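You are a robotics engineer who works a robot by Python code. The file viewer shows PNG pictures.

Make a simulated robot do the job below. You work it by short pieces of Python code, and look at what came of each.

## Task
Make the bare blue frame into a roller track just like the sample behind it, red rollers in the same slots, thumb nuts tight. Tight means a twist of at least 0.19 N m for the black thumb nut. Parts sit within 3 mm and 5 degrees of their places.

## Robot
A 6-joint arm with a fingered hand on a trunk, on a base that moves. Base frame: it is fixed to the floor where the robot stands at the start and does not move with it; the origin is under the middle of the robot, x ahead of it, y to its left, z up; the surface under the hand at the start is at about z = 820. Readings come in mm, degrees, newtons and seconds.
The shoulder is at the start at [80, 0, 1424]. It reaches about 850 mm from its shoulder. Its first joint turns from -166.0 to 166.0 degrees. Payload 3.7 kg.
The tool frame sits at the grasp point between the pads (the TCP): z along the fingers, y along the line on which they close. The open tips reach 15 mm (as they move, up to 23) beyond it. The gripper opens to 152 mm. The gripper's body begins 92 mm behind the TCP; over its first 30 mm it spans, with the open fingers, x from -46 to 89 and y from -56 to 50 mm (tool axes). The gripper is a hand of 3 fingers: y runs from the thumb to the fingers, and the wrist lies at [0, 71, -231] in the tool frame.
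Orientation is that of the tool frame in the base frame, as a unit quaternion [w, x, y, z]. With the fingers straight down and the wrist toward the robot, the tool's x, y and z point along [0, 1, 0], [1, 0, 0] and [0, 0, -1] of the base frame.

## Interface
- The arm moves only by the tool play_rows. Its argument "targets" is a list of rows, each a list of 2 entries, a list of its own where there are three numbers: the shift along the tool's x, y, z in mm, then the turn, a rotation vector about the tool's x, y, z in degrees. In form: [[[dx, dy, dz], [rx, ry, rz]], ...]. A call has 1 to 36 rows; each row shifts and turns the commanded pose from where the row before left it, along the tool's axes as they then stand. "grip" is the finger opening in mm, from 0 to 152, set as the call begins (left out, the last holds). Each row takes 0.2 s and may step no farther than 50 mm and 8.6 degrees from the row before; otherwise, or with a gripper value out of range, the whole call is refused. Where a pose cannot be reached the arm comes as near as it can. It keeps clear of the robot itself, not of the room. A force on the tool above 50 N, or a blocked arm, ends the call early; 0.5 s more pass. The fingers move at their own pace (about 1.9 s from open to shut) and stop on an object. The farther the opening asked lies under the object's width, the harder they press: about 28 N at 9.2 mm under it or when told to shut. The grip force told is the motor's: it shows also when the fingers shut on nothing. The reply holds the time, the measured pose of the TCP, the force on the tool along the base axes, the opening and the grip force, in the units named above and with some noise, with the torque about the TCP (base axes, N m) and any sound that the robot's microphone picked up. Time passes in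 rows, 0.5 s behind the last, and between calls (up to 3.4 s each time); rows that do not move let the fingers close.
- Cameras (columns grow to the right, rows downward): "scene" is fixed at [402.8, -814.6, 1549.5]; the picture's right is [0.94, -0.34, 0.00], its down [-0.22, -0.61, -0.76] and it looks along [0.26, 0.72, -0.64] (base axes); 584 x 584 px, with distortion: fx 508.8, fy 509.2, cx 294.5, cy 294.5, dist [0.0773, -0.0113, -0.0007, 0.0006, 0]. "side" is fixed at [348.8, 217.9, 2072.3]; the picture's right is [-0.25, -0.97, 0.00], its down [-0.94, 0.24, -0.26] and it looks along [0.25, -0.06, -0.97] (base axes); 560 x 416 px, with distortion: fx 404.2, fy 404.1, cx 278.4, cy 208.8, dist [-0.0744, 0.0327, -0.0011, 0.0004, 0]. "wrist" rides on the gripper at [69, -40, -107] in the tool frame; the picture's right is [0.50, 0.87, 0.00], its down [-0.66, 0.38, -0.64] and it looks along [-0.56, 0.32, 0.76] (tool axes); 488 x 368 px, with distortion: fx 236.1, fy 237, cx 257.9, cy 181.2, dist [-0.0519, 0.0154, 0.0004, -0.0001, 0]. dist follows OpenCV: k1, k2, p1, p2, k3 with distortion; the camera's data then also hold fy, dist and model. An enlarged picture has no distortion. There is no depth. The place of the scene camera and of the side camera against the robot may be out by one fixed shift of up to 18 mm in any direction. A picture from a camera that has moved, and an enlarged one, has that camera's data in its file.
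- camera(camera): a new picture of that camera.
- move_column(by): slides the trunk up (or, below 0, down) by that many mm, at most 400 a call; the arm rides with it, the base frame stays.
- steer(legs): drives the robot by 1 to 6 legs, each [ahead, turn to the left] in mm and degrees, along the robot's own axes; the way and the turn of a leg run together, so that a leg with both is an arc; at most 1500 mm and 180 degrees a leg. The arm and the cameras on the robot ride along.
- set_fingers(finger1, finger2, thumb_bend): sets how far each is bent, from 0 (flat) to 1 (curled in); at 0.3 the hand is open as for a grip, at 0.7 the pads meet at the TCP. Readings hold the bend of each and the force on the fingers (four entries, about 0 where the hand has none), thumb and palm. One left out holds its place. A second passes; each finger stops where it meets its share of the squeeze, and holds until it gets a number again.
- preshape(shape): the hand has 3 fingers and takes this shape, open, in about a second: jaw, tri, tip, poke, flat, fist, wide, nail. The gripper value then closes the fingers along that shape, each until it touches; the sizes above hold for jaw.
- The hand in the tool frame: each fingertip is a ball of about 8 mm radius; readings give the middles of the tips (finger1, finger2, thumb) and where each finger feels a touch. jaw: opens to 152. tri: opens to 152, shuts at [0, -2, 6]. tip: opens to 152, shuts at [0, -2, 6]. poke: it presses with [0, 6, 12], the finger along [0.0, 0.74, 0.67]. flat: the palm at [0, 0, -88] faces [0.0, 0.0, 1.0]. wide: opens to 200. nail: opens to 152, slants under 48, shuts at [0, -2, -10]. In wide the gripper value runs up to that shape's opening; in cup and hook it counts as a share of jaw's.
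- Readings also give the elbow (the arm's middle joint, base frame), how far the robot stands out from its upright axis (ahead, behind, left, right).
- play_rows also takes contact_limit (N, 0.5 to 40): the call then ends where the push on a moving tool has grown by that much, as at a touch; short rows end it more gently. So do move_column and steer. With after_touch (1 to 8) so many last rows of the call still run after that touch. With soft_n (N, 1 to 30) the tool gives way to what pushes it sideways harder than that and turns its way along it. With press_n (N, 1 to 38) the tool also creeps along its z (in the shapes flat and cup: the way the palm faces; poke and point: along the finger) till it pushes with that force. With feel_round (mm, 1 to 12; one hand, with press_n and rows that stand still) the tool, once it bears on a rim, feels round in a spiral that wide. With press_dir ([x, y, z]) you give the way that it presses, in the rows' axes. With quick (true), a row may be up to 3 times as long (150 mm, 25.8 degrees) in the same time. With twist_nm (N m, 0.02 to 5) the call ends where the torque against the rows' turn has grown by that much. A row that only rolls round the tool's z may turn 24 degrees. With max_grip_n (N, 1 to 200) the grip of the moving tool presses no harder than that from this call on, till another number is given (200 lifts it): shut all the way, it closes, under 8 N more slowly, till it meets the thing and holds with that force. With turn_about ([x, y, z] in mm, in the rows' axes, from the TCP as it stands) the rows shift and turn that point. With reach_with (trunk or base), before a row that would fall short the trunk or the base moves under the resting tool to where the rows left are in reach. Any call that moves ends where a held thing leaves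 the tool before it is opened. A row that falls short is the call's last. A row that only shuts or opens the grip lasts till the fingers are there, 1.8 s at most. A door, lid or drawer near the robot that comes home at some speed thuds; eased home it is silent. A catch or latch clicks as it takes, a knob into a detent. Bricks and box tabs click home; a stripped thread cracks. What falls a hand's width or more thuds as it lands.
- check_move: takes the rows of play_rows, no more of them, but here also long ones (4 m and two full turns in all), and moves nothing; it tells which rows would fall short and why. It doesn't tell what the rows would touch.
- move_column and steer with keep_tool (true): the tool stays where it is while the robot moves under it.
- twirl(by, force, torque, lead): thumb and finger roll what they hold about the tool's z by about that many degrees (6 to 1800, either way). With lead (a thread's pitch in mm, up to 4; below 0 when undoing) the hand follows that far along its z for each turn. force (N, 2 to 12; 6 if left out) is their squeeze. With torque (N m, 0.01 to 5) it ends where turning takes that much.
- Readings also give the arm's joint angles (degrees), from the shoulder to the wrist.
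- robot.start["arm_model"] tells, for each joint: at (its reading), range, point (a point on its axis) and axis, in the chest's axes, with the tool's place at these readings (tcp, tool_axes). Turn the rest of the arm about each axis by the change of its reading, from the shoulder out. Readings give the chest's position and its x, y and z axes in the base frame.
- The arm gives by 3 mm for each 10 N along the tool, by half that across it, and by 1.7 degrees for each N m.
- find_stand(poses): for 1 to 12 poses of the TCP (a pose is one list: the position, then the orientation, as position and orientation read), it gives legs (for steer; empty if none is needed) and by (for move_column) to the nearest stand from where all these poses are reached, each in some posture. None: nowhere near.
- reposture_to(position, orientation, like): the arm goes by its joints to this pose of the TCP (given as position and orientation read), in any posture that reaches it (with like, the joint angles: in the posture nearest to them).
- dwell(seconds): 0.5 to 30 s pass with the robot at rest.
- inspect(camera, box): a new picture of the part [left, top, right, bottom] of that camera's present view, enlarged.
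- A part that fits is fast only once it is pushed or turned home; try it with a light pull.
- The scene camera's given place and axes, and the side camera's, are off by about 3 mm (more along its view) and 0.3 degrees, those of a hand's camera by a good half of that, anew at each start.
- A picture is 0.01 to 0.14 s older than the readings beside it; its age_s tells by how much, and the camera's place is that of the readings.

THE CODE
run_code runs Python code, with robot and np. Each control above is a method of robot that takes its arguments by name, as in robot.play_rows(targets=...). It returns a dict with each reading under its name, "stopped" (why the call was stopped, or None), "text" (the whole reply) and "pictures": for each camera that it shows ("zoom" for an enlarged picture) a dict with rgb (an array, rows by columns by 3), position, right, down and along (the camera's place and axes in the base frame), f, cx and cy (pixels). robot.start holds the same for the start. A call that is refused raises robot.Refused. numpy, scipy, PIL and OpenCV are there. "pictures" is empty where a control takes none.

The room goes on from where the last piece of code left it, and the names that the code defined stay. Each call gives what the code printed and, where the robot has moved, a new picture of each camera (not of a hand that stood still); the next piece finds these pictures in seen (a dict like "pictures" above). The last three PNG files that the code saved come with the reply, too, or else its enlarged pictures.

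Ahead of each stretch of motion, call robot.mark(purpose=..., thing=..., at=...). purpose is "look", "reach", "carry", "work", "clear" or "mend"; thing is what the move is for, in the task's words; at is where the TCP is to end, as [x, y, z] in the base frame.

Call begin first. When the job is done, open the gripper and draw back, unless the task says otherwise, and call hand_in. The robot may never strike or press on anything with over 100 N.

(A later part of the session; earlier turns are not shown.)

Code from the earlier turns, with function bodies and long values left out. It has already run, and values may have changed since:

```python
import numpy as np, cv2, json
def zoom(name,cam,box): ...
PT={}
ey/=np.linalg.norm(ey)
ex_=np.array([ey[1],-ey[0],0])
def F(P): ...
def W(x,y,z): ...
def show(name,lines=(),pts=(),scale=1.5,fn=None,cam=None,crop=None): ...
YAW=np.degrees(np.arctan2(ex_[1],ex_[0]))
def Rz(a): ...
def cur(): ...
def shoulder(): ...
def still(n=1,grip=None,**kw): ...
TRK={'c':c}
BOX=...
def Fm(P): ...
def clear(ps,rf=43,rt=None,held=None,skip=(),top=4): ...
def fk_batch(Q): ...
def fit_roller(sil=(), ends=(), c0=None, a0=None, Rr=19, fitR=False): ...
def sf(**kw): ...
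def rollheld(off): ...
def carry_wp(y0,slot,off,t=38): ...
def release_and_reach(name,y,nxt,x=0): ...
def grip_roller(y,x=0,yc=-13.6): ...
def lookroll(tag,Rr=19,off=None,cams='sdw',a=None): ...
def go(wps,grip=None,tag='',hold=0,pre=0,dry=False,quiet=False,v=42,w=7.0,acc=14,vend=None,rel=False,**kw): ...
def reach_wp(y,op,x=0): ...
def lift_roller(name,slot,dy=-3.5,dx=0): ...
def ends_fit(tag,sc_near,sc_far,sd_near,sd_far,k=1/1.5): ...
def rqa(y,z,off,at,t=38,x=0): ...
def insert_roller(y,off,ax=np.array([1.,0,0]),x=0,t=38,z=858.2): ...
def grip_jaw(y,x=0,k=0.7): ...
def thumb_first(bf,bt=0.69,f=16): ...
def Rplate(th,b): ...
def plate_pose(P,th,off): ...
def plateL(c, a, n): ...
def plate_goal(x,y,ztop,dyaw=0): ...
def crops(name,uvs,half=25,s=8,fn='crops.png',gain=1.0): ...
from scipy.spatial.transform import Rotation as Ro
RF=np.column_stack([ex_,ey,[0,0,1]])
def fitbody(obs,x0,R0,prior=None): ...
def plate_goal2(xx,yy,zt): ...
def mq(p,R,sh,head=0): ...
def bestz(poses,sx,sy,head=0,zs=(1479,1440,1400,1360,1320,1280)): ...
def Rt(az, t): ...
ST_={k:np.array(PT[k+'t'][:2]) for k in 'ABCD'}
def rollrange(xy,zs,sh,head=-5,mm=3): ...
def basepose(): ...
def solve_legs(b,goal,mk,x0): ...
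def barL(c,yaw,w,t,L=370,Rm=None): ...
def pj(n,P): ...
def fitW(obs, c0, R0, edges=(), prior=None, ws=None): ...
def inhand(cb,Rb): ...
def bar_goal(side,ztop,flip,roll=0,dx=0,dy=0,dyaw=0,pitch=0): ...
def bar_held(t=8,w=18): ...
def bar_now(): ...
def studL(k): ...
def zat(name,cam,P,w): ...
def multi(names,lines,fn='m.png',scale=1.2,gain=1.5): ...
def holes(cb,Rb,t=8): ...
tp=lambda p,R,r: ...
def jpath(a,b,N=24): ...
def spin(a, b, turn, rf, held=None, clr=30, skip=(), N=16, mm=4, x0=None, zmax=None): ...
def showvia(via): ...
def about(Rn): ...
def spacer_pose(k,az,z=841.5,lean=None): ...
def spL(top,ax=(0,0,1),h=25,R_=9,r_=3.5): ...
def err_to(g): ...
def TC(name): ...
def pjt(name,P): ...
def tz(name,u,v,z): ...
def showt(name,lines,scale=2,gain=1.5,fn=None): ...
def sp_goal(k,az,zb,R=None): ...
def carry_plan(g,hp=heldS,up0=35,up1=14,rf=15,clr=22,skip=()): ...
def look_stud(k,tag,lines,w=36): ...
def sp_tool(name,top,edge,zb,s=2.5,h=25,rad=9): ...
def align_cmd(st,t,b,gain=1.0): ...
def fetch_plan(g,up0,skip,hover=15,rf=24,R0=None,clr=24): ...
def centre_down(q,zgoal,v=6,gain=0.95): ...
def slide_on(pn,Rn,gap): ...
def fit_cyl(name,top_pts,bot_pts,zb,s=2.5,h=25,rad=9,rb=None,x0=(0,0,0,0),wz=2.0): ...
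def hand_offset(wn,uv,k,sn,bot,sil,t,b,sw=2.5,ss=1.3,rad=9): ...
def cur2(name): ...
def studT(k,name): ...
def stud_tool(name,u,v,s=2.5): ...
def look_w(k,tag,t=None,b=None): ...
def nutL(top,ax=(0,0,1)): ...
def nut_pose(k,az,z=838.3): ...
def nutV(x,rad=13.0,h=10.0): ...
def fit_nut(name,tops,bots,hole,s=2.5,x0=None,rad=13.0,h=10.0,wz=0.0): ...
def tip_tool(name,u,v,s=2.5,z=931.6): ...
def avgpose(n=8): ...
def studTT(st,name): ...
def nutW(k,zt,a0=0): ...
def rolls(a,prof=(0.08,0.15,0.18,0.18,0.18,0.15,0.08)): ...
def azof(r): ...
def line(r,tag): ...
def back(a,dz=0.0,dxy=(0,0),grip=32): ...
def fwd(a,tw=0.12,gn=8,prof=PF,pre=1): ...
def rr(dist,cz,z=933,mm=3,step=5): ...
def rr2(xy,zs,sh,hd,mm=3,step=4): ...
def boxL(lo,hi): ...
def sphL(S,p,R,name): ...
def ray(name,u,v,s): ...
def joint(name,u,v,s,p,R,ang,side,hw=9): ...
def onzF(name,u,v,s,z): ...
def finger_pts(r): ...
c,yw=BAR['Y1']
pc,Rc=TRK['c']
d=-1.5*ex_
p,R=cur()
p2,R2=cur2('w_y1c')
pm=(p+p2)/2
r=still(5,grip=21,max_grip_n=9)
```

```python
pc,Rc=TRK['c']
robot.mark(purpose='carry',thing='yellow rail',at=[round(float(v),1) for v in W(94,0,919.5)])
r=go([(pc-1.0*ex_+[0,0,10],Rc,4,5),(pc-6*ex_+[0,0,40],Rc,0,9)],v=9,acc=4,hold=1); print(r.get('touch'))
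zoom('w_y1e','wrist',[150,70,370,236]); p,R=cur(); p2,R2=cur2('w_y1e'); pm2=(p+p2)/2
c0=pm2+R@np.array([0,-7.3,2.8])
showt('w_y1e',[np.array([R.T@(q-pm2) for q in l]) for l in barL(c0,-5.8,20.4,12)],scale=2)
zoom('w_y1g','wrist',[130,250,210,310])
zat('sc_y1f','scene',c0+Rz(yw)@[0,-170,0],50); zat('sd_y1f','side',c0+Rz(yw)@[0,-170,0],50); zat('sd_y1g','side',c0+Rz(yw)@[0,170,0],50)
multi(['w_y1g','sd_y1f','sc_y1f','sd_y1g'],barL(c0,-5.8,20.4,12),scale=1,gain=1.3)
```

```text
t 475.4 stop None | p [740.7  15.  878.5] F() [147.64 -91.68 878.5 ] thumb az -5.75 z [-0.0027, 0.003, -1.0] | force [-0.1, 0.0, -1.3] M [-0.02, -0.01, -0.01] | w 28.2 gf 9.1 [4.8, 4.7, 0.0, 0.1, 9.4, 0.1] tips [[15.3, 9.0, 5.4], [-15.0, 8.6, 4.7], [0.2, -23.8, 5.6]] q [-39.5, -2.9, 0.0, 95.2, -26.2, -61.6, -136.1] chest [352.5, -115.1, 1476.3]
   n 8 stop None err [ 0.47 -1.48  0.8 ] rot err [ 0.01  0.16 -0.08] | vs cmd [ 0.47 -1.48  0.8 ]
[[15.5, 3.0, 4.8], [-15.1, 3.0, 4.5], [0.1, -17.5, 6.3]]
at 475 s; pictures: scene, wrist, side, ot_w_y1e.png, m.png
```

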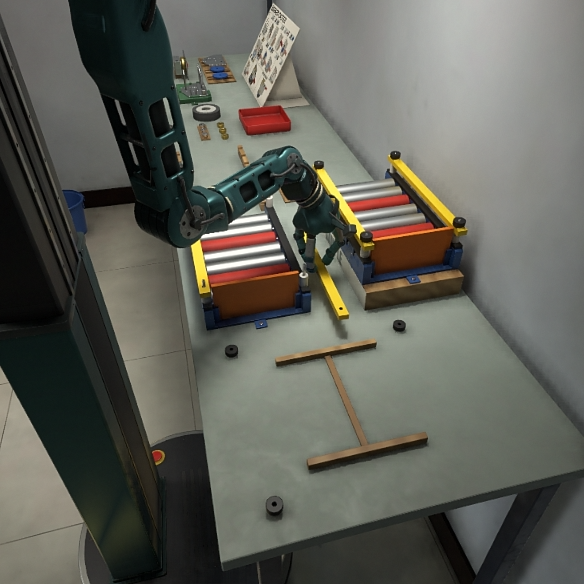

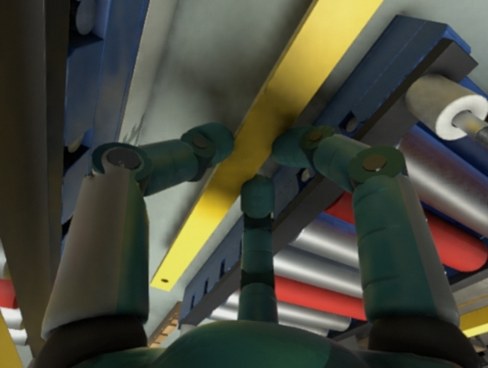

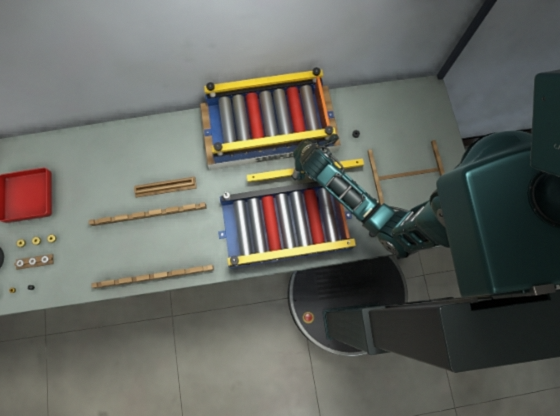

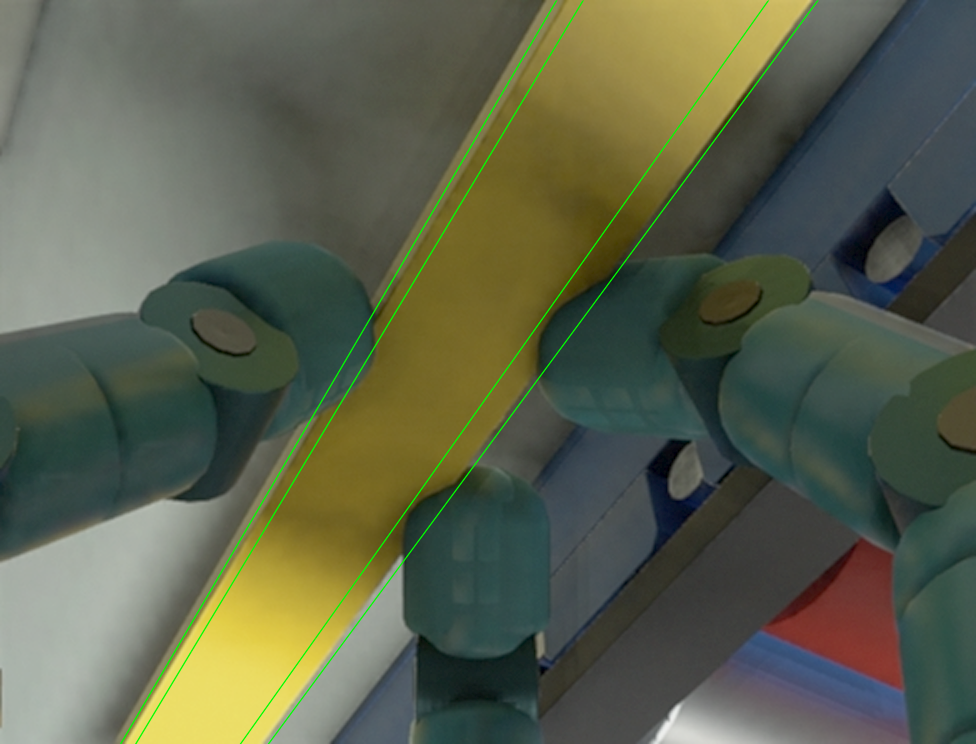

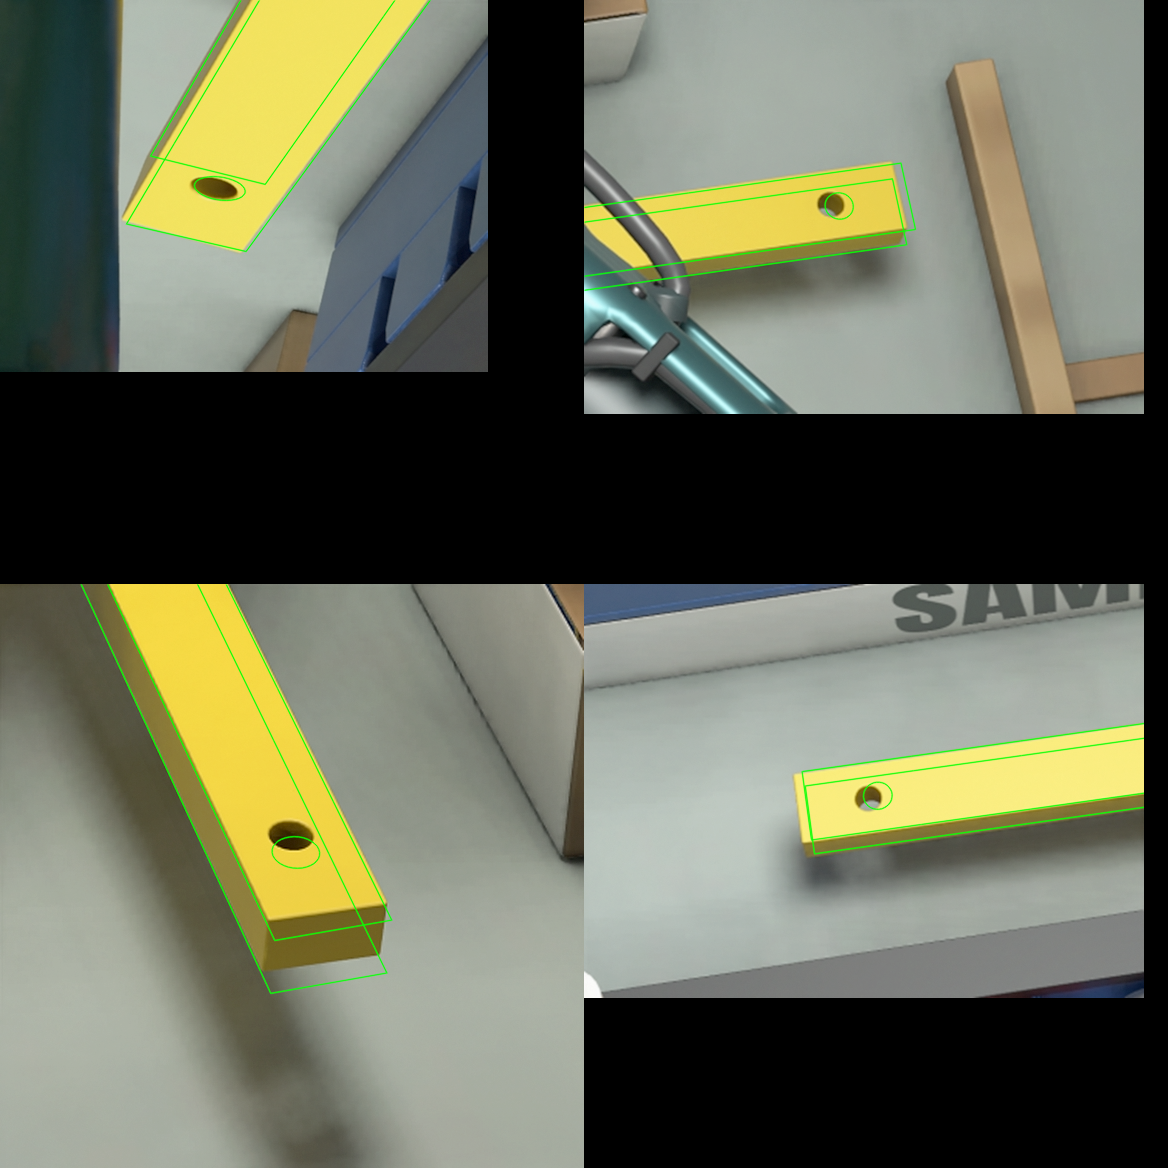

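```python
w2=10.1
obs=[('sd_y1f',(0,-165,0),247,204.5),('sd_y1f',(w2,-185,0),309,162),('sd_y1f',(-w2,-185,0),322,229),('sd_y1g',(0,165,0),284,214),('sd_y1g',(w2,185,0),210,190),('sd_y1g',(-w2,185,0),219,258),
('sc_y1f',(0,-165,0),291,252),('sc_y1f',(-w2,-185,0),268,337),('sc_y1f',(w2,-185,0),386,319),('sc_y1f',(-w2,-185,-12),264,387),('sc_y1f',(w2,-185,-12),380,370),
('w_y1g',(0,165,0),214,187.5),('w_y1g',(w2,185,0),122,219),('w_y1g',(-w2,185,0),243,251)]
cb,Rb,rs=fitW(obs,c0,Rz(-5.8)); print(cb,np.degrees(Ro.from_matrix(Rb).as_euler('yxz')),np.round(rs,2))
pc,Rc=TRK['c']; BO,BR=Rc.T@(cb-pc),Rc.T@Rb; print(BO,BR)
held=bar_held(12,21); BOX.pop('Y1',None)
g=bar_goal(1,931.6+12+7,False); print(F(g[0]),g[1][:,2],mq(*g,*shoulder()))
wp=[(W(140,-88,930),Rc,25),(W(125,-60,963),g[1],25),(g[0]+[0,0,8],g[1],8),g]
ps=go(wp,v=24,acc=6,dry=True)
for p_,R_ in ps: print(np.round(F(p_),1),clear([(p_,R_)],rf=18,rt=24,held=held,top=2))
```

```text
[747.48  18.05 875.12] [ 1.06 -0.51 -5.87] [-0.04  0.14 -0.03  0.14  0.41 -0.33  0.04 -0.22 -0.36 -0.06 -0.34 -0.28 -0.13 -0.29  0.26 -0.13 -0.13 -0.19  0.1   0.49 -0.09  0.25  0.33 -0.02  0.53  0.28
 -0.37 -0.28]
[-2.27 -7.06  2.59] [[ 0.   -1.   -0.01]
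 [-1.   -0.   -0.02]
 [ 0.02  0.01 -1.  ]]
[ 93.9   -2.32 953.03] [ 0.02  0.01 -1.  ] (np.float64(19.204085888831013), array([ -59.24,    1.53,    0.  ,  106.18,  -33.23,  -83.04, -126.37]))
n=11 margin 18.7 at row 3 q=[ -41.   -4.    0.  106.  -25.  -72. -139.] maxstep 4
every row is in reach
fingertips at the last pose, as now bent (base frame): [[686.0, 95.0, 946.0], [689.0, 126.0, 946.0], [720.0, 108.0, 946.0]]
[146.4 -90.  882.6] [('sampleTop', (7.1, 0, 27)), ('sample', (8.7, 0, 27))]
[145.  -89.6 892.5] [('sampleTop', (8.5, 0, 27)), ('sample', (10.9, 0, 27))]
[143.  -89.  907.6] [('sampleTop', (10.5, 0, 27)), ('sample', (19.1, 0, 28))]
[139.2 -85.2 927.3] [('sampleTop', (14.8, 0, 27)), ('spB', (27.9, 0, 46))]
[132.8 -74.5 945.8] [('studB', (25.4, 0, 45)), ('sampleTop', (28.1, 0, 28))]
[124.2 -58.6 958.6] [('studB', (22.9, 0, 45)), ('spB', (39.9, 0, 45))]
[113.8 -39.3 962.3] [('studB', (17.9, 0, 44)), ('studC', (24.2, 0, 59))]
[104.3 -21.7 961.7] [('studC', (12.3, 0, 59)), ('studB', (12.4, 0, 43))]
[ 97.4  -8.7 961.3] [('studB', (10.3, 0, 42)), ('studC', (10.6, 0, 59))]
[ 93.9  -2.3 957.3] [('studB', (6.8, 0, 42)), ('studC', (6.8, 0, 58))]
[ 93.9  -2.3 953. ] [('studB', (2.7, 0, 42)), ('studC', (2.7, 0, 58))]
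at 475 s; pictures: scene, wrist, side
```

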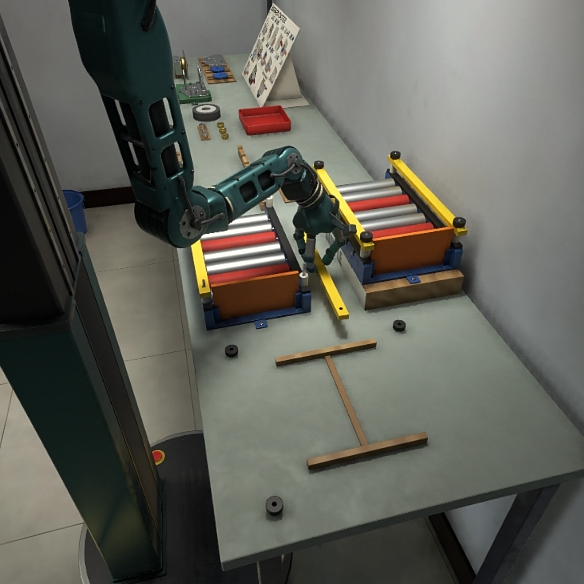

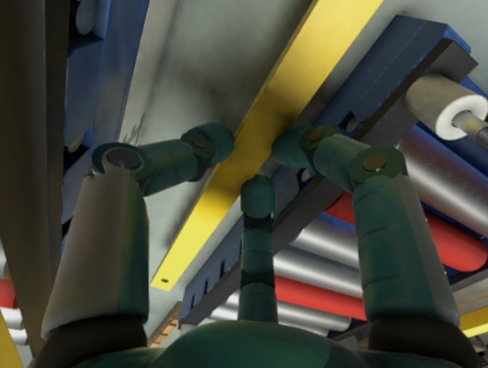

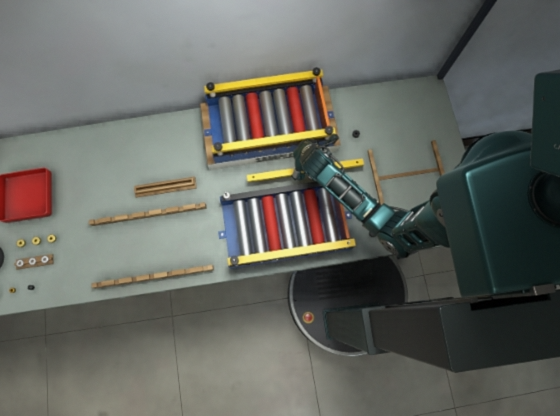

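```python
r=go(wp,v=24,acc=6,hold=3); print(r.get('touch'))
pc,Rc=TRK['c']; cb,Rb=pc+Rc@BO,Rc@BR
zat('sd_B1','side',PT['Bt'],50); zat('sd_C1','side',PT['Ct'],50); zat('sc_B1','scene',PT['Bt'],50); zat('sc_C1','scene',PT['Ct'],50); zoom('w_C1','wrist',[130,250,210,310])
LB=barL(cb,0,20.2,12,Rm=Rb)+studL('B')+studL('C')
multi(['sd_B1','sd_C1','sc_B1','sc_C1'],LB,scale=1.3,gain=1.2); show('w_C1',lines=LB,scale=1.5)
```

```text
t 478.7 stop None | p [695.3 110.3 951. ] F() [ 93.72  -0.93 951.  ] thumb az -5.11 z [0.0159, 0.0064, -0.9999] | force [-0.3, 0.8, -2.3] M [-0.01, 0.0, -0.03] | w 27.9 gf 9.0 [4.9, 4.5, 0.1, 0.1, 9.3, 0.0] tips [[15.3, 9.0, 5.4], [-16.1, 8.5, 5.7], [0.2, -23.8, 5.6]] q [-59.3, 1.8, 0.0, 105.5, -33.3, -83.0, -126.1] chest [352.6, -115.1, 1476.3]
   n 14 stop None err [-0.05  1.4  -2.03] rot err [-0.21  0.2  -0.06] | vs cmd [-0.05  1.4  -2.03]
[[16.4, 2.8, 6.1], [-16.7, 3.2, 5.0], [-0.7, -17.8, 6.0]]
at 479 s; pictures: scene, wrist, side, m.png, ov_w_C1.png
```

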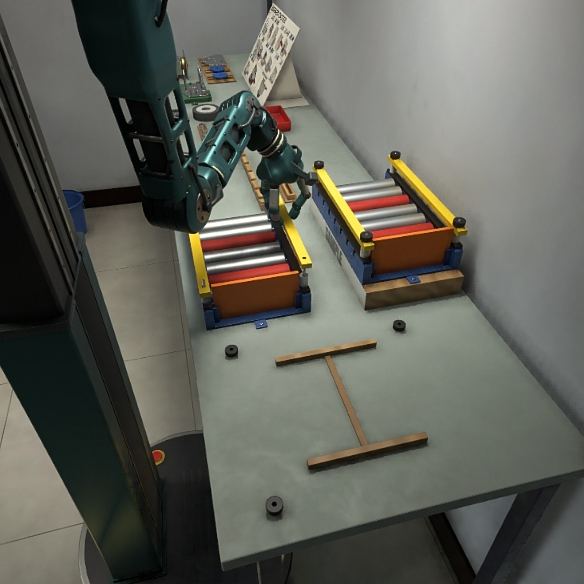

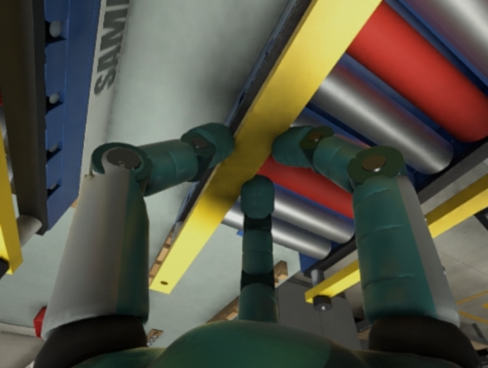

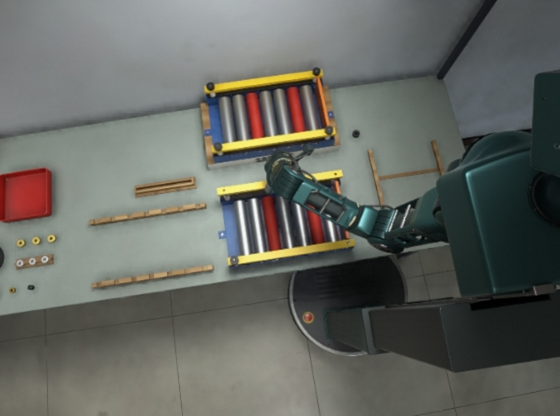

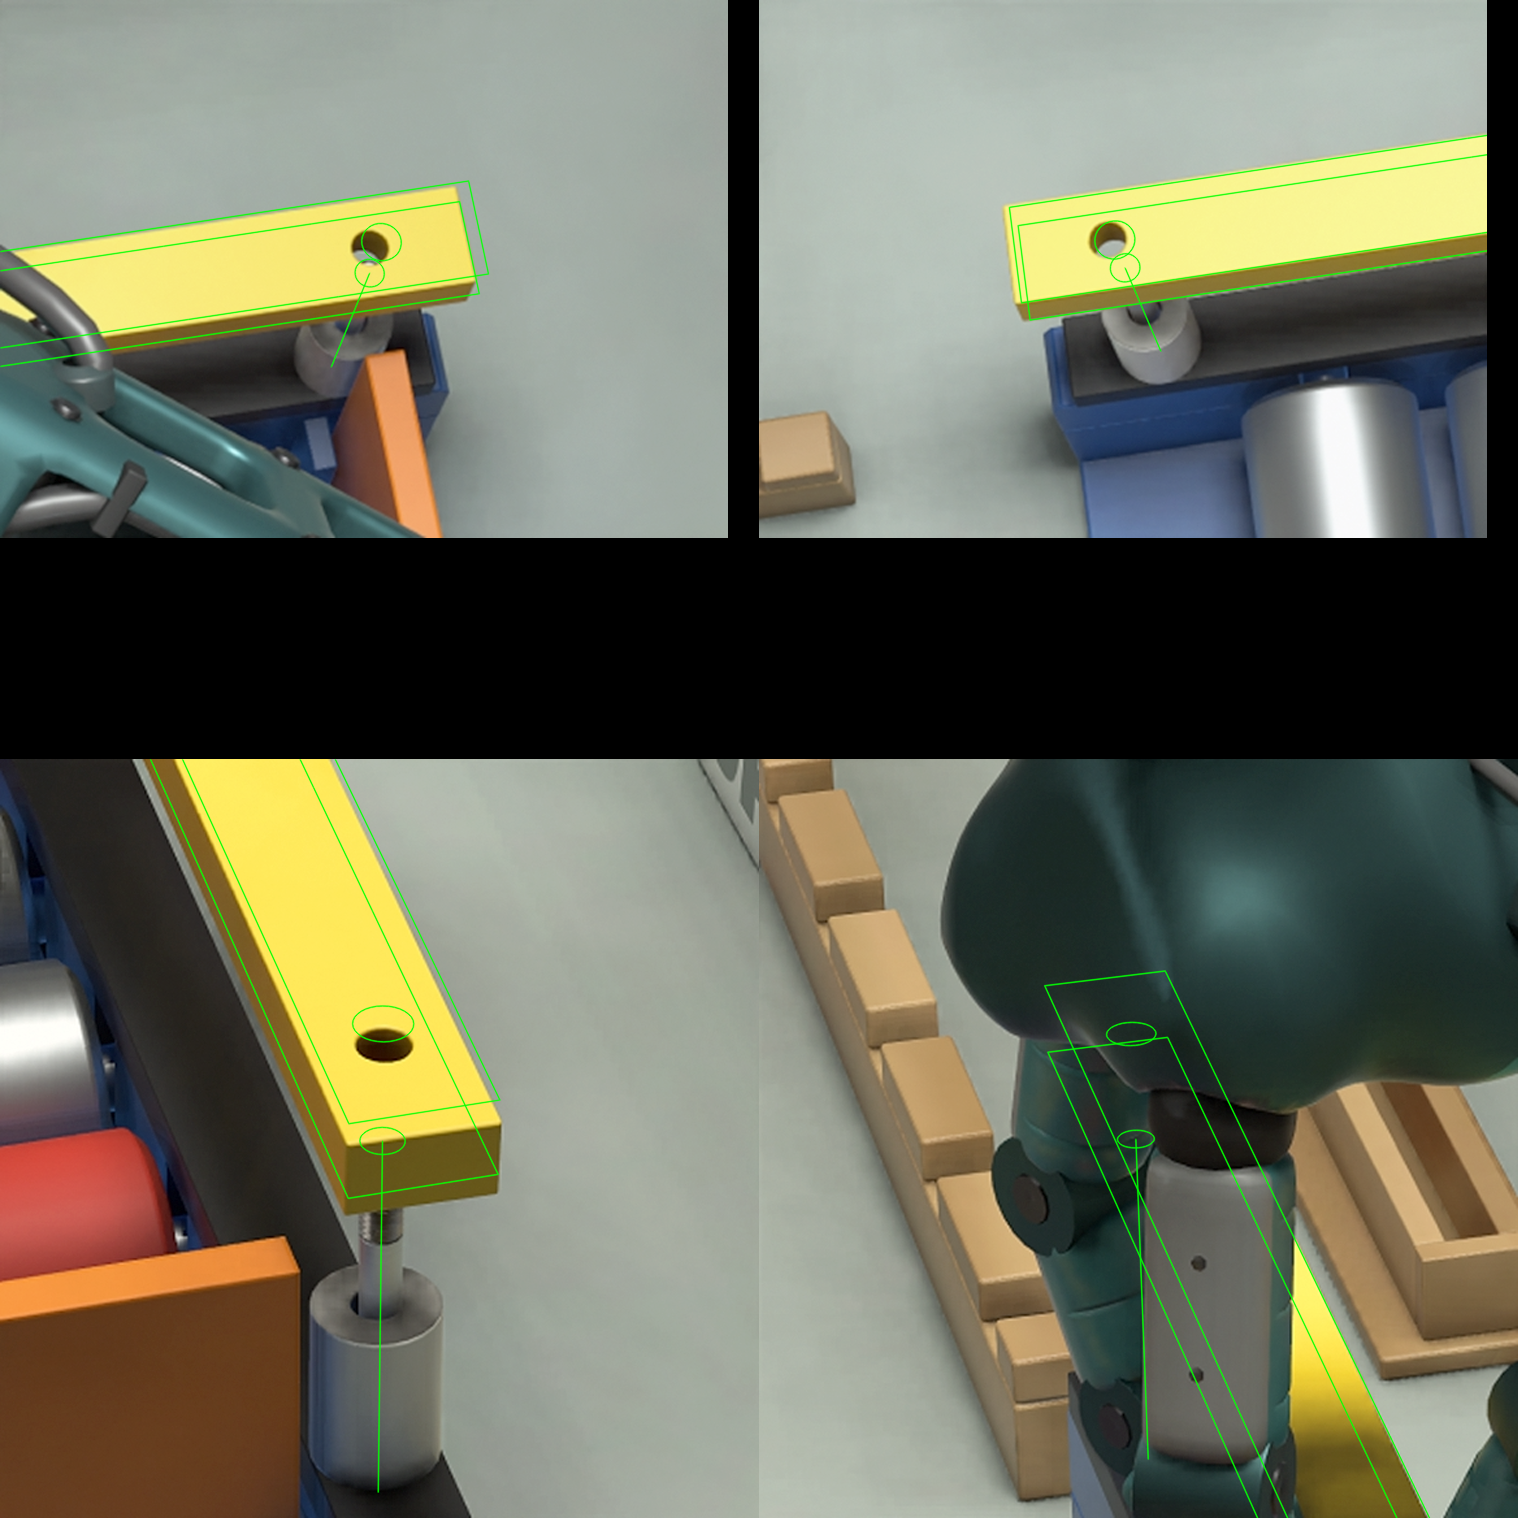

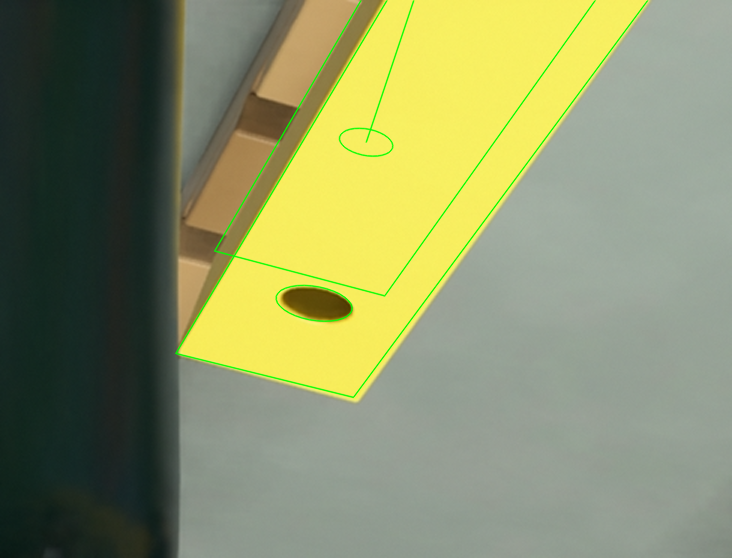

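```python
obs=[('sd_B1',(0,-165,0),284.5,190),('sd_B1',(w2,-185,0),350.8,143),('sd_B1',(-w2,-185,0),365.4,215.4),('sd_C1',(0,165,0),268.5,184.2),('sd_C1',(w2,185,0),187.7,158.5),('sd_C1',(-w2,185,0),197.7,233),
('sc_B1',(0,-165,0),295.4,220),('sc_B1',(-w2,-185,0),265.4,297.7),('sc_B1',(w2,-185,0),385.4,279.2),('sc_B1',(-w2,-185,-12),264.6,350.8),('sc_B1',(w2,-185,-12),383,333)]
cb2,Rb2,rs=fitW(obs,cb,Rb); print(np.round(rs,2)); print(holes(cb2,Rb2,12), np.degrees(Ro.from_matrix(RF.T@Rb2).as_euler('yxz')))
obs2=obs+[('w_C1',(0,165,0),211,202.7),('w_C1',(w2,185,0),117.3,235.3),('w_C1',(-w2,185,0),238.7,268)]
cb3,Rb3,rs=fitW(obs2,cb,Rb); print(np.round(rs,2)); print(holes(cb3,Rb3,12), np.degrees(Ro.from_matrix(RF.T@Rb3).as_euler('yxz')))
print(F(PT['Bt']),F(PT['Ct']),F(np.r_[ST_['B'],0]),F(np.r_[ST_['C'],0]))
```

```text
[-0.11  0.14  0.08  0.25  0.14 -0.03  0.04  0.03  0.08  0.16 -0.2  -0.2  -0.13 -0.16  0.41 -0.33 -0.29 -0.26  0.47  0.34 -0.12  0.28]
[array([ 101.56, -163.38,  934.03]), array([102.77, 166.62, 933.67])] [ 0.01 -0.06 -0.21]
[ 0.2   0.1   0.27  0.23  0.48 -0.14 -0.01  0.52 -0.13  0.69 -0.31  0.34 -0.15 -0.23  0.51 -0.26 -0.22 -0.1   0.43  0.34 -0.19  0.37 -0.39 -0.03 -0.03  0.26
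 -0.82 -0.27]
[array([ 101.36, -163.49,  934.32]), array([100.69, 166.49, 938.1 ])] [0.53 0.66 0.12]
[ 101.04 -165.22  931.7 ] [101.16 165.35 931.49] [ 101.04 -165.22    0.  ] [101.16 165.35   0.  ]
at 479 s; pictures: none, as the robot has not moved
```

```python
BO,BR=TRK['c'][1].T@(cb3-TRK['c'][0]),TRK['c'][1].T@Rb3
pc,Rc=TRK['c']; d=-0.25*ex_-1.45*ey
Rn=Ro.from_rotvec(np.radians(-0.6)*ex_).as_matrix()@Rc
r=go([(pc+d+[0,0,-0.3],Rn,0.5,1.5),(pc+d+[0,0,-14],Rn)],v=3.5,acc=3,contact_limit=3,hold=1); print(r.get('touch'))
zat('sd_B2','side',PT['Bt'],50); zat('sd_C2','side',PT['Ct'],50); zat('sc_B2','scene',PT['Bt'],50); zoom('w_C2','wrist',[130,250,210,310])
multi(['sd_B2','sd_C2','sc_B2','w_C2'],barL(W(101,0,934),YAW,20.2,12),scale=1.2,gain=1.2)
```

```text
t 480.6 stop None | p [696.6 107.7 938.2] F() [ 95.26  -3.4  938.2 ] thumb az -5.27 z [0.0126, -0.002, -0.9999] | force [0.2, 0.3, -0.7] M [-0.01, 0.0, 0.04] | w 28.2 gf 8.7 [5.3, 4.5, 0.0, 0.1, 9.6, 0.0] tips [[15.2, 9.3, 5.2], [-16.1, 8.5, 5.7], [0.2, -23.8, 5.6]] q [-59.2, 1.6, 0.0, 103.0, -33.6, -81.1, -124.9] chest [352.5, -115.0, 1476.3]
   n 7 stop None err [ 1.63  0.22 -0.83] rot err [-0.09  0.32 -0.23] | vs cmd [ 1.63  0.22 -0.83]
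[[14.9, 2.9, 5.1], [-15.4, 3.2, 5.7], [-0.2, -16.8, 6.2]]
at 481 s; pictures: scene, wrist, side, m.png
```

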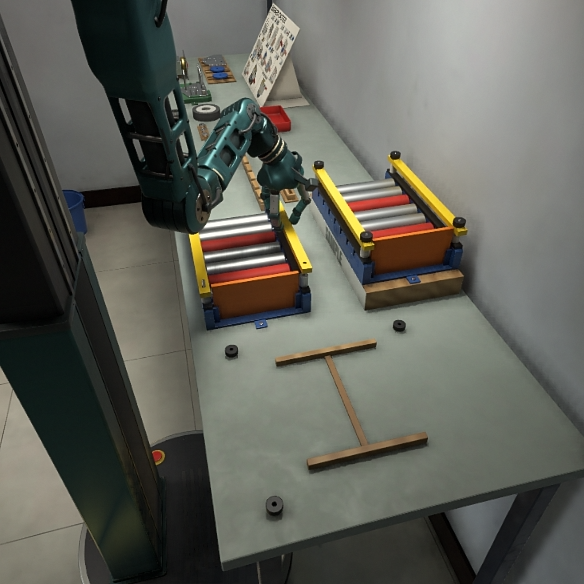

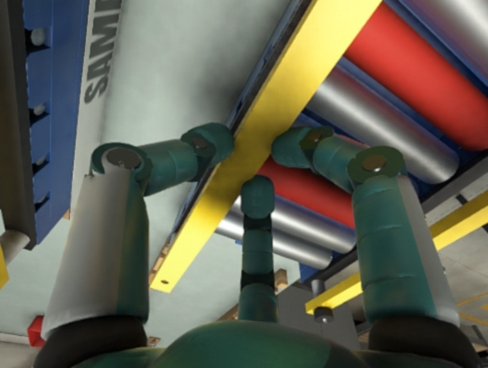

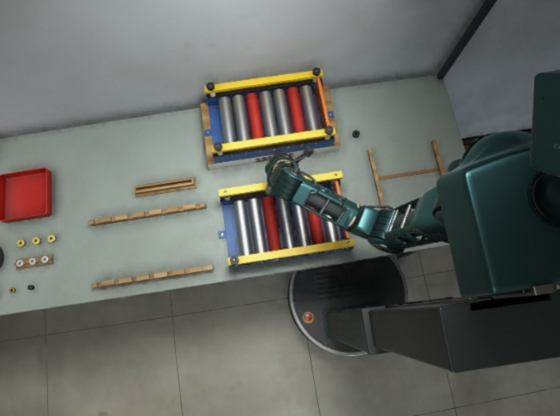

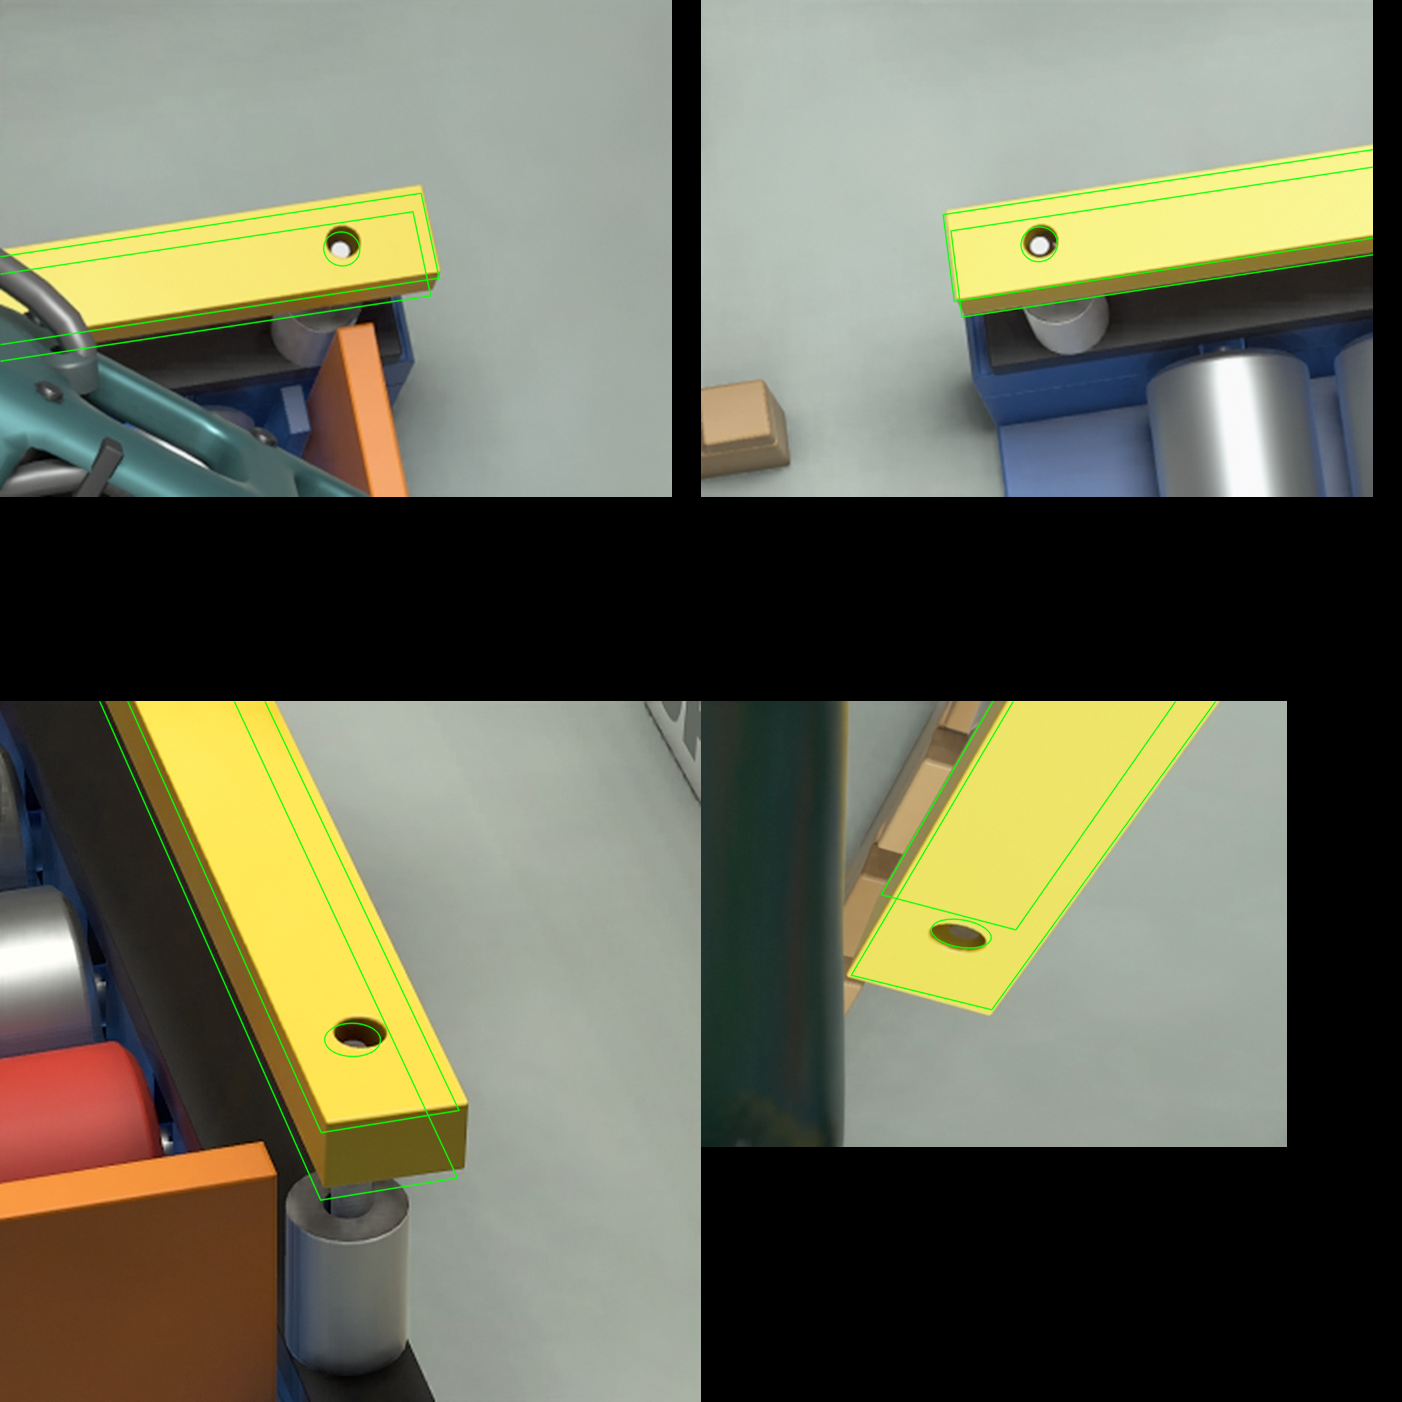

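```python
pc,Rc=TRK['c']; d=-0.65*ex_-0.1*ey
r=go([(pc+d+[0,0,-3],Rc,1),(pc+d+[0,0,-19.6],Rc)],v=4,acc=4,contact_limit=4); print(r.get('touch'))
zat('sd_B2','side',PT['Bt'],50); zat('sd_C2','side',PT['Ct'],50); zat('sc_B2','scene',PT['Bt'],50); zoom('w_C2','wrist',[130,250,210,310])
LYf=barL(W(101,0,916.3),YAW,20.2,12)
multi(['sd_B2','sd_C2','sc_B2','w_C2'],LYf,scale=1.2,gain=1.2)
```

```text
t 482.3 stop stopped in row 6: the force on the tool changed by as much as was asked; the commanded pose now lies on the row's line, as far along as the tool got | p [694.6 107.9 924.9] F() [ 93.25  -3.38 924.9 ] thumb az -5.27 z [0.0126, -0.002, -0.9999] | force [1.1, 0.2, -0.4] M [0.0, 0.03, 0.01] | w 28.6 gf 9.3 [5.1, 4.8, 0.1, 0.0, 10.4, 0.1] tips [[15.4, 9.2, 5.5], [-16.1, 8.5, 5.7], [0.2, -23.8, 5.6]] q [-59.3, 1.3, 0.0, 100.6, -33.9, -78.9, -123.3] chest [352.4, -115.0, 1476.3]
   n 6 stop stopped in row 6: the force on the tool changed by as much as was asked; the commanded pose now lies on the row's line, as far along as the tool got err [0.29 0.46 5.47] rot err [-0.09  0.32 -0.23] | vs cmd [0.29 0.46 5.47]
[[16.4, 3.1, 4.6], [-16.2, 2.6, 5.8], [0.6, -18.1, 6.2]]
at 482 s; pictures: scene, wrist, side, m.png
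```

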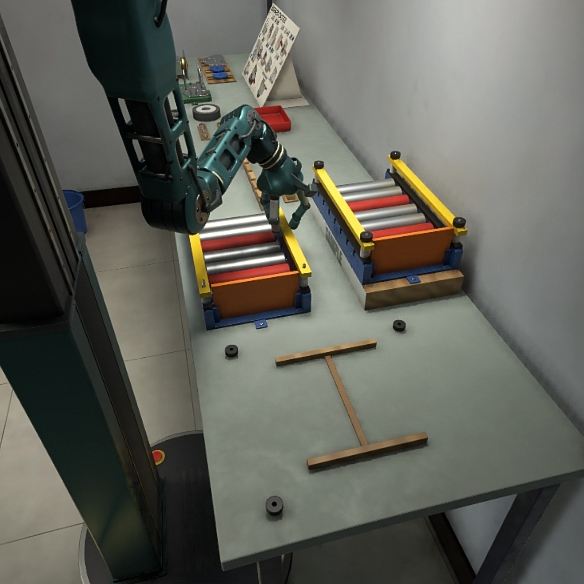

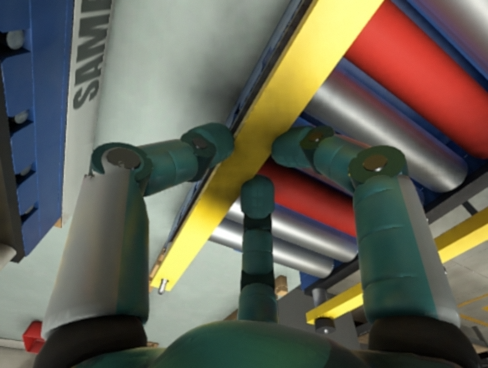

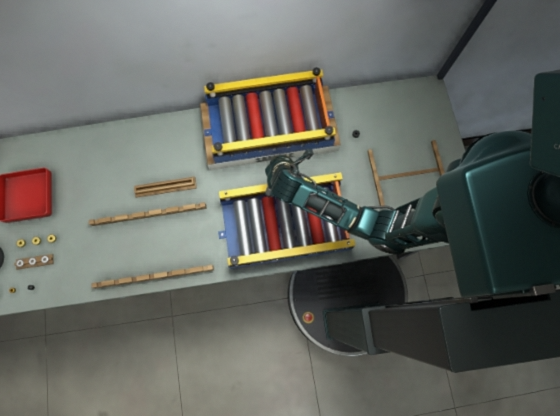

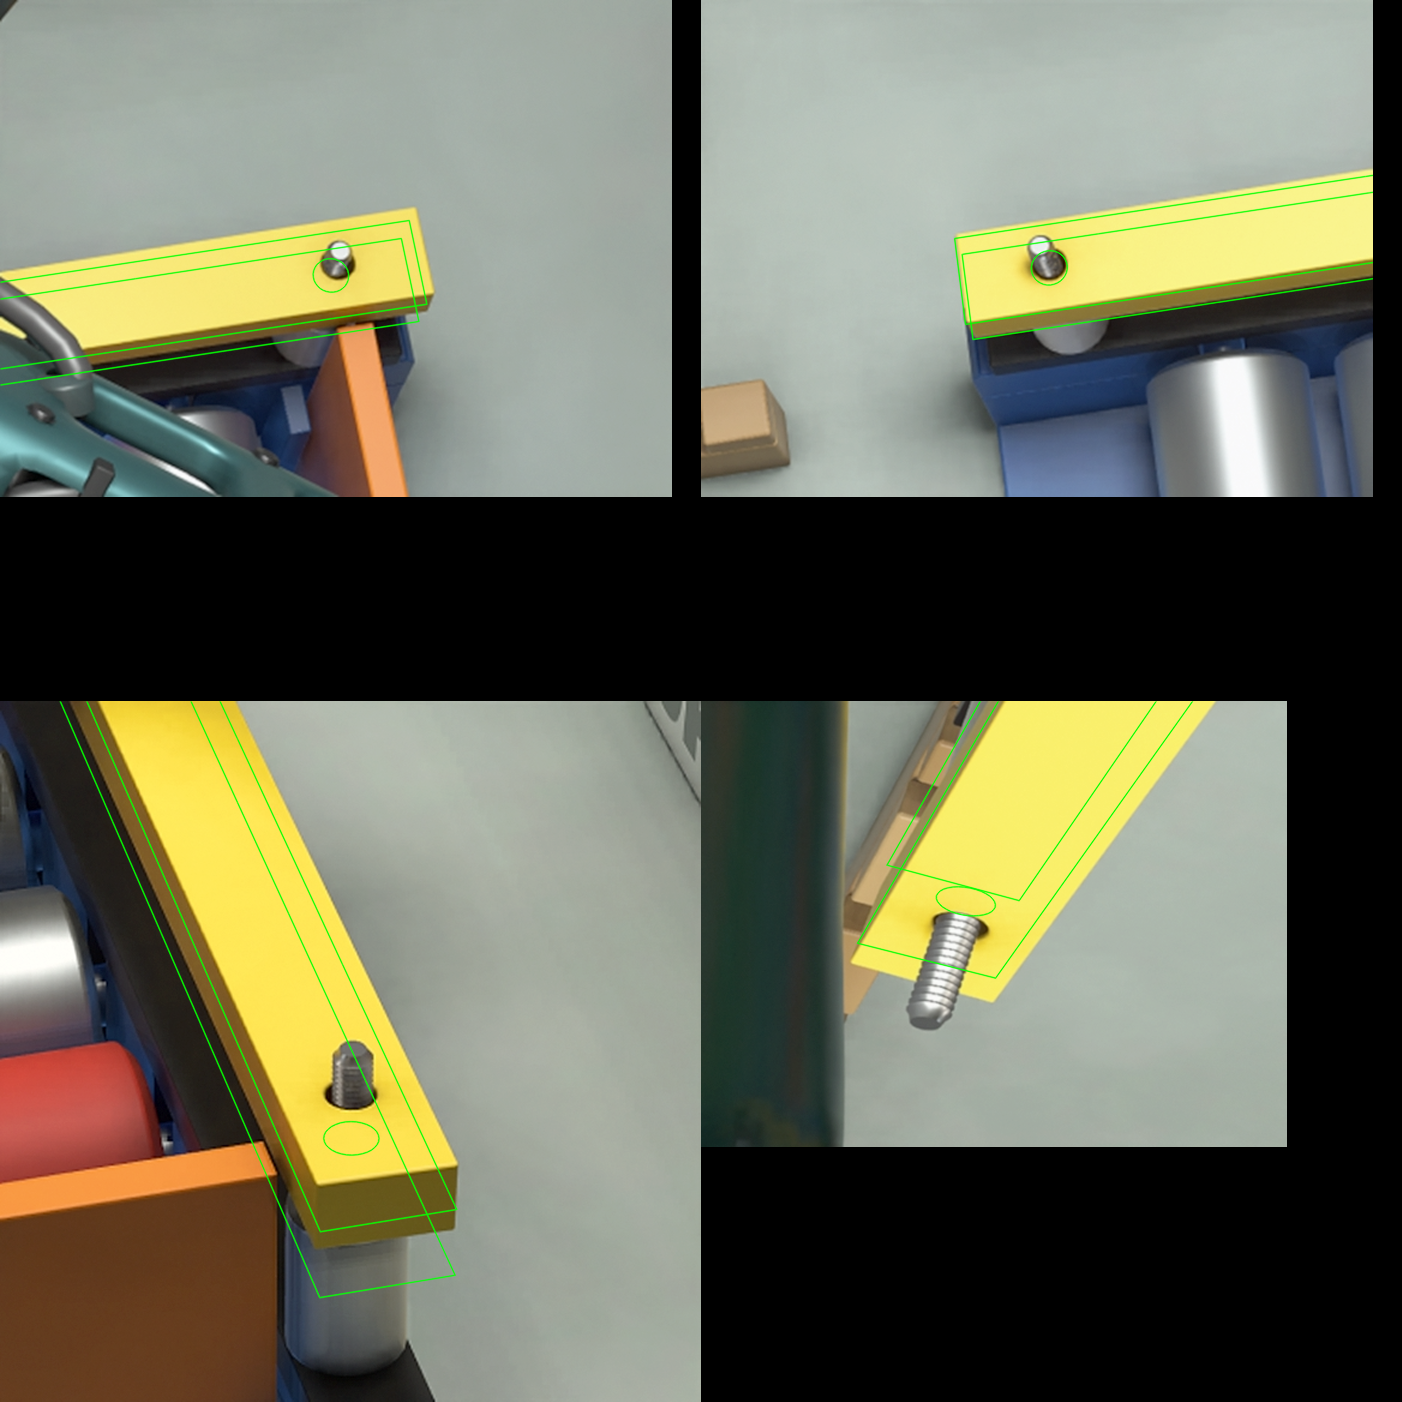

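```python
pc,Rc=TRK['c']; d=0.6*ex_
Rn=Ro.from_rotvec(np.radians(0.7)*ex_).as_matrix()@Rc
r=go([(pc+d+[0,0,-1.0],Rn,0.5,1.2),(pc+d+[0,0,-6.3],Rn)],v=2,acc=3,contact_limit=5,hold=1); print(r.get('touch'))
zat('sd_B2','side',PT['Bt'],50); zat('sd_C2','side',PT['Ct'],50); zat('sc_B2','scene',PT['Bt'],50); zoom('w_C2','wrist',[130,250,210,310])
multi(['sd_B2','sd_C2','sc_B2','w_C2'],LYf,scale=1.2,gain=1.2)
```

```text
t 484.6 stop None | p [694.9 107.  920.8] F() [ 93.63  -4.25 920.8 ] thumb az -5.11 z [0.0173, 0.0077, -0.9998] | force [-0.3, 0.1, 2.1] M [0.02, -0.03, 0.0] | w 28.7 gf 9.0 [5.2, 5.5, 0.0, 0.0, 10.9, 0.0] tips [[15.4, 9.2, 5.5], [-14.9, 9.1, 5.8], [0.2, -23.8, 5.6]] q [-59.2, 0.9, 0.0, 99.6, -34.0, -77.3, -122.3] chest [352.1, -115.4, 1476.3]
   n 5 stop None err [-0.3  -0.85  2.2 ] rot err [-0.14 -0.21  0.16] | vs cmd [-0.3  -0.85  2.2 ]
[[15.7, 2.3, 5.1], [-15.3, 3.7, 4.5], [0.2, -17.7, 6.5]]
at 485 s; pictures: scene, wrist, side, m.png
```

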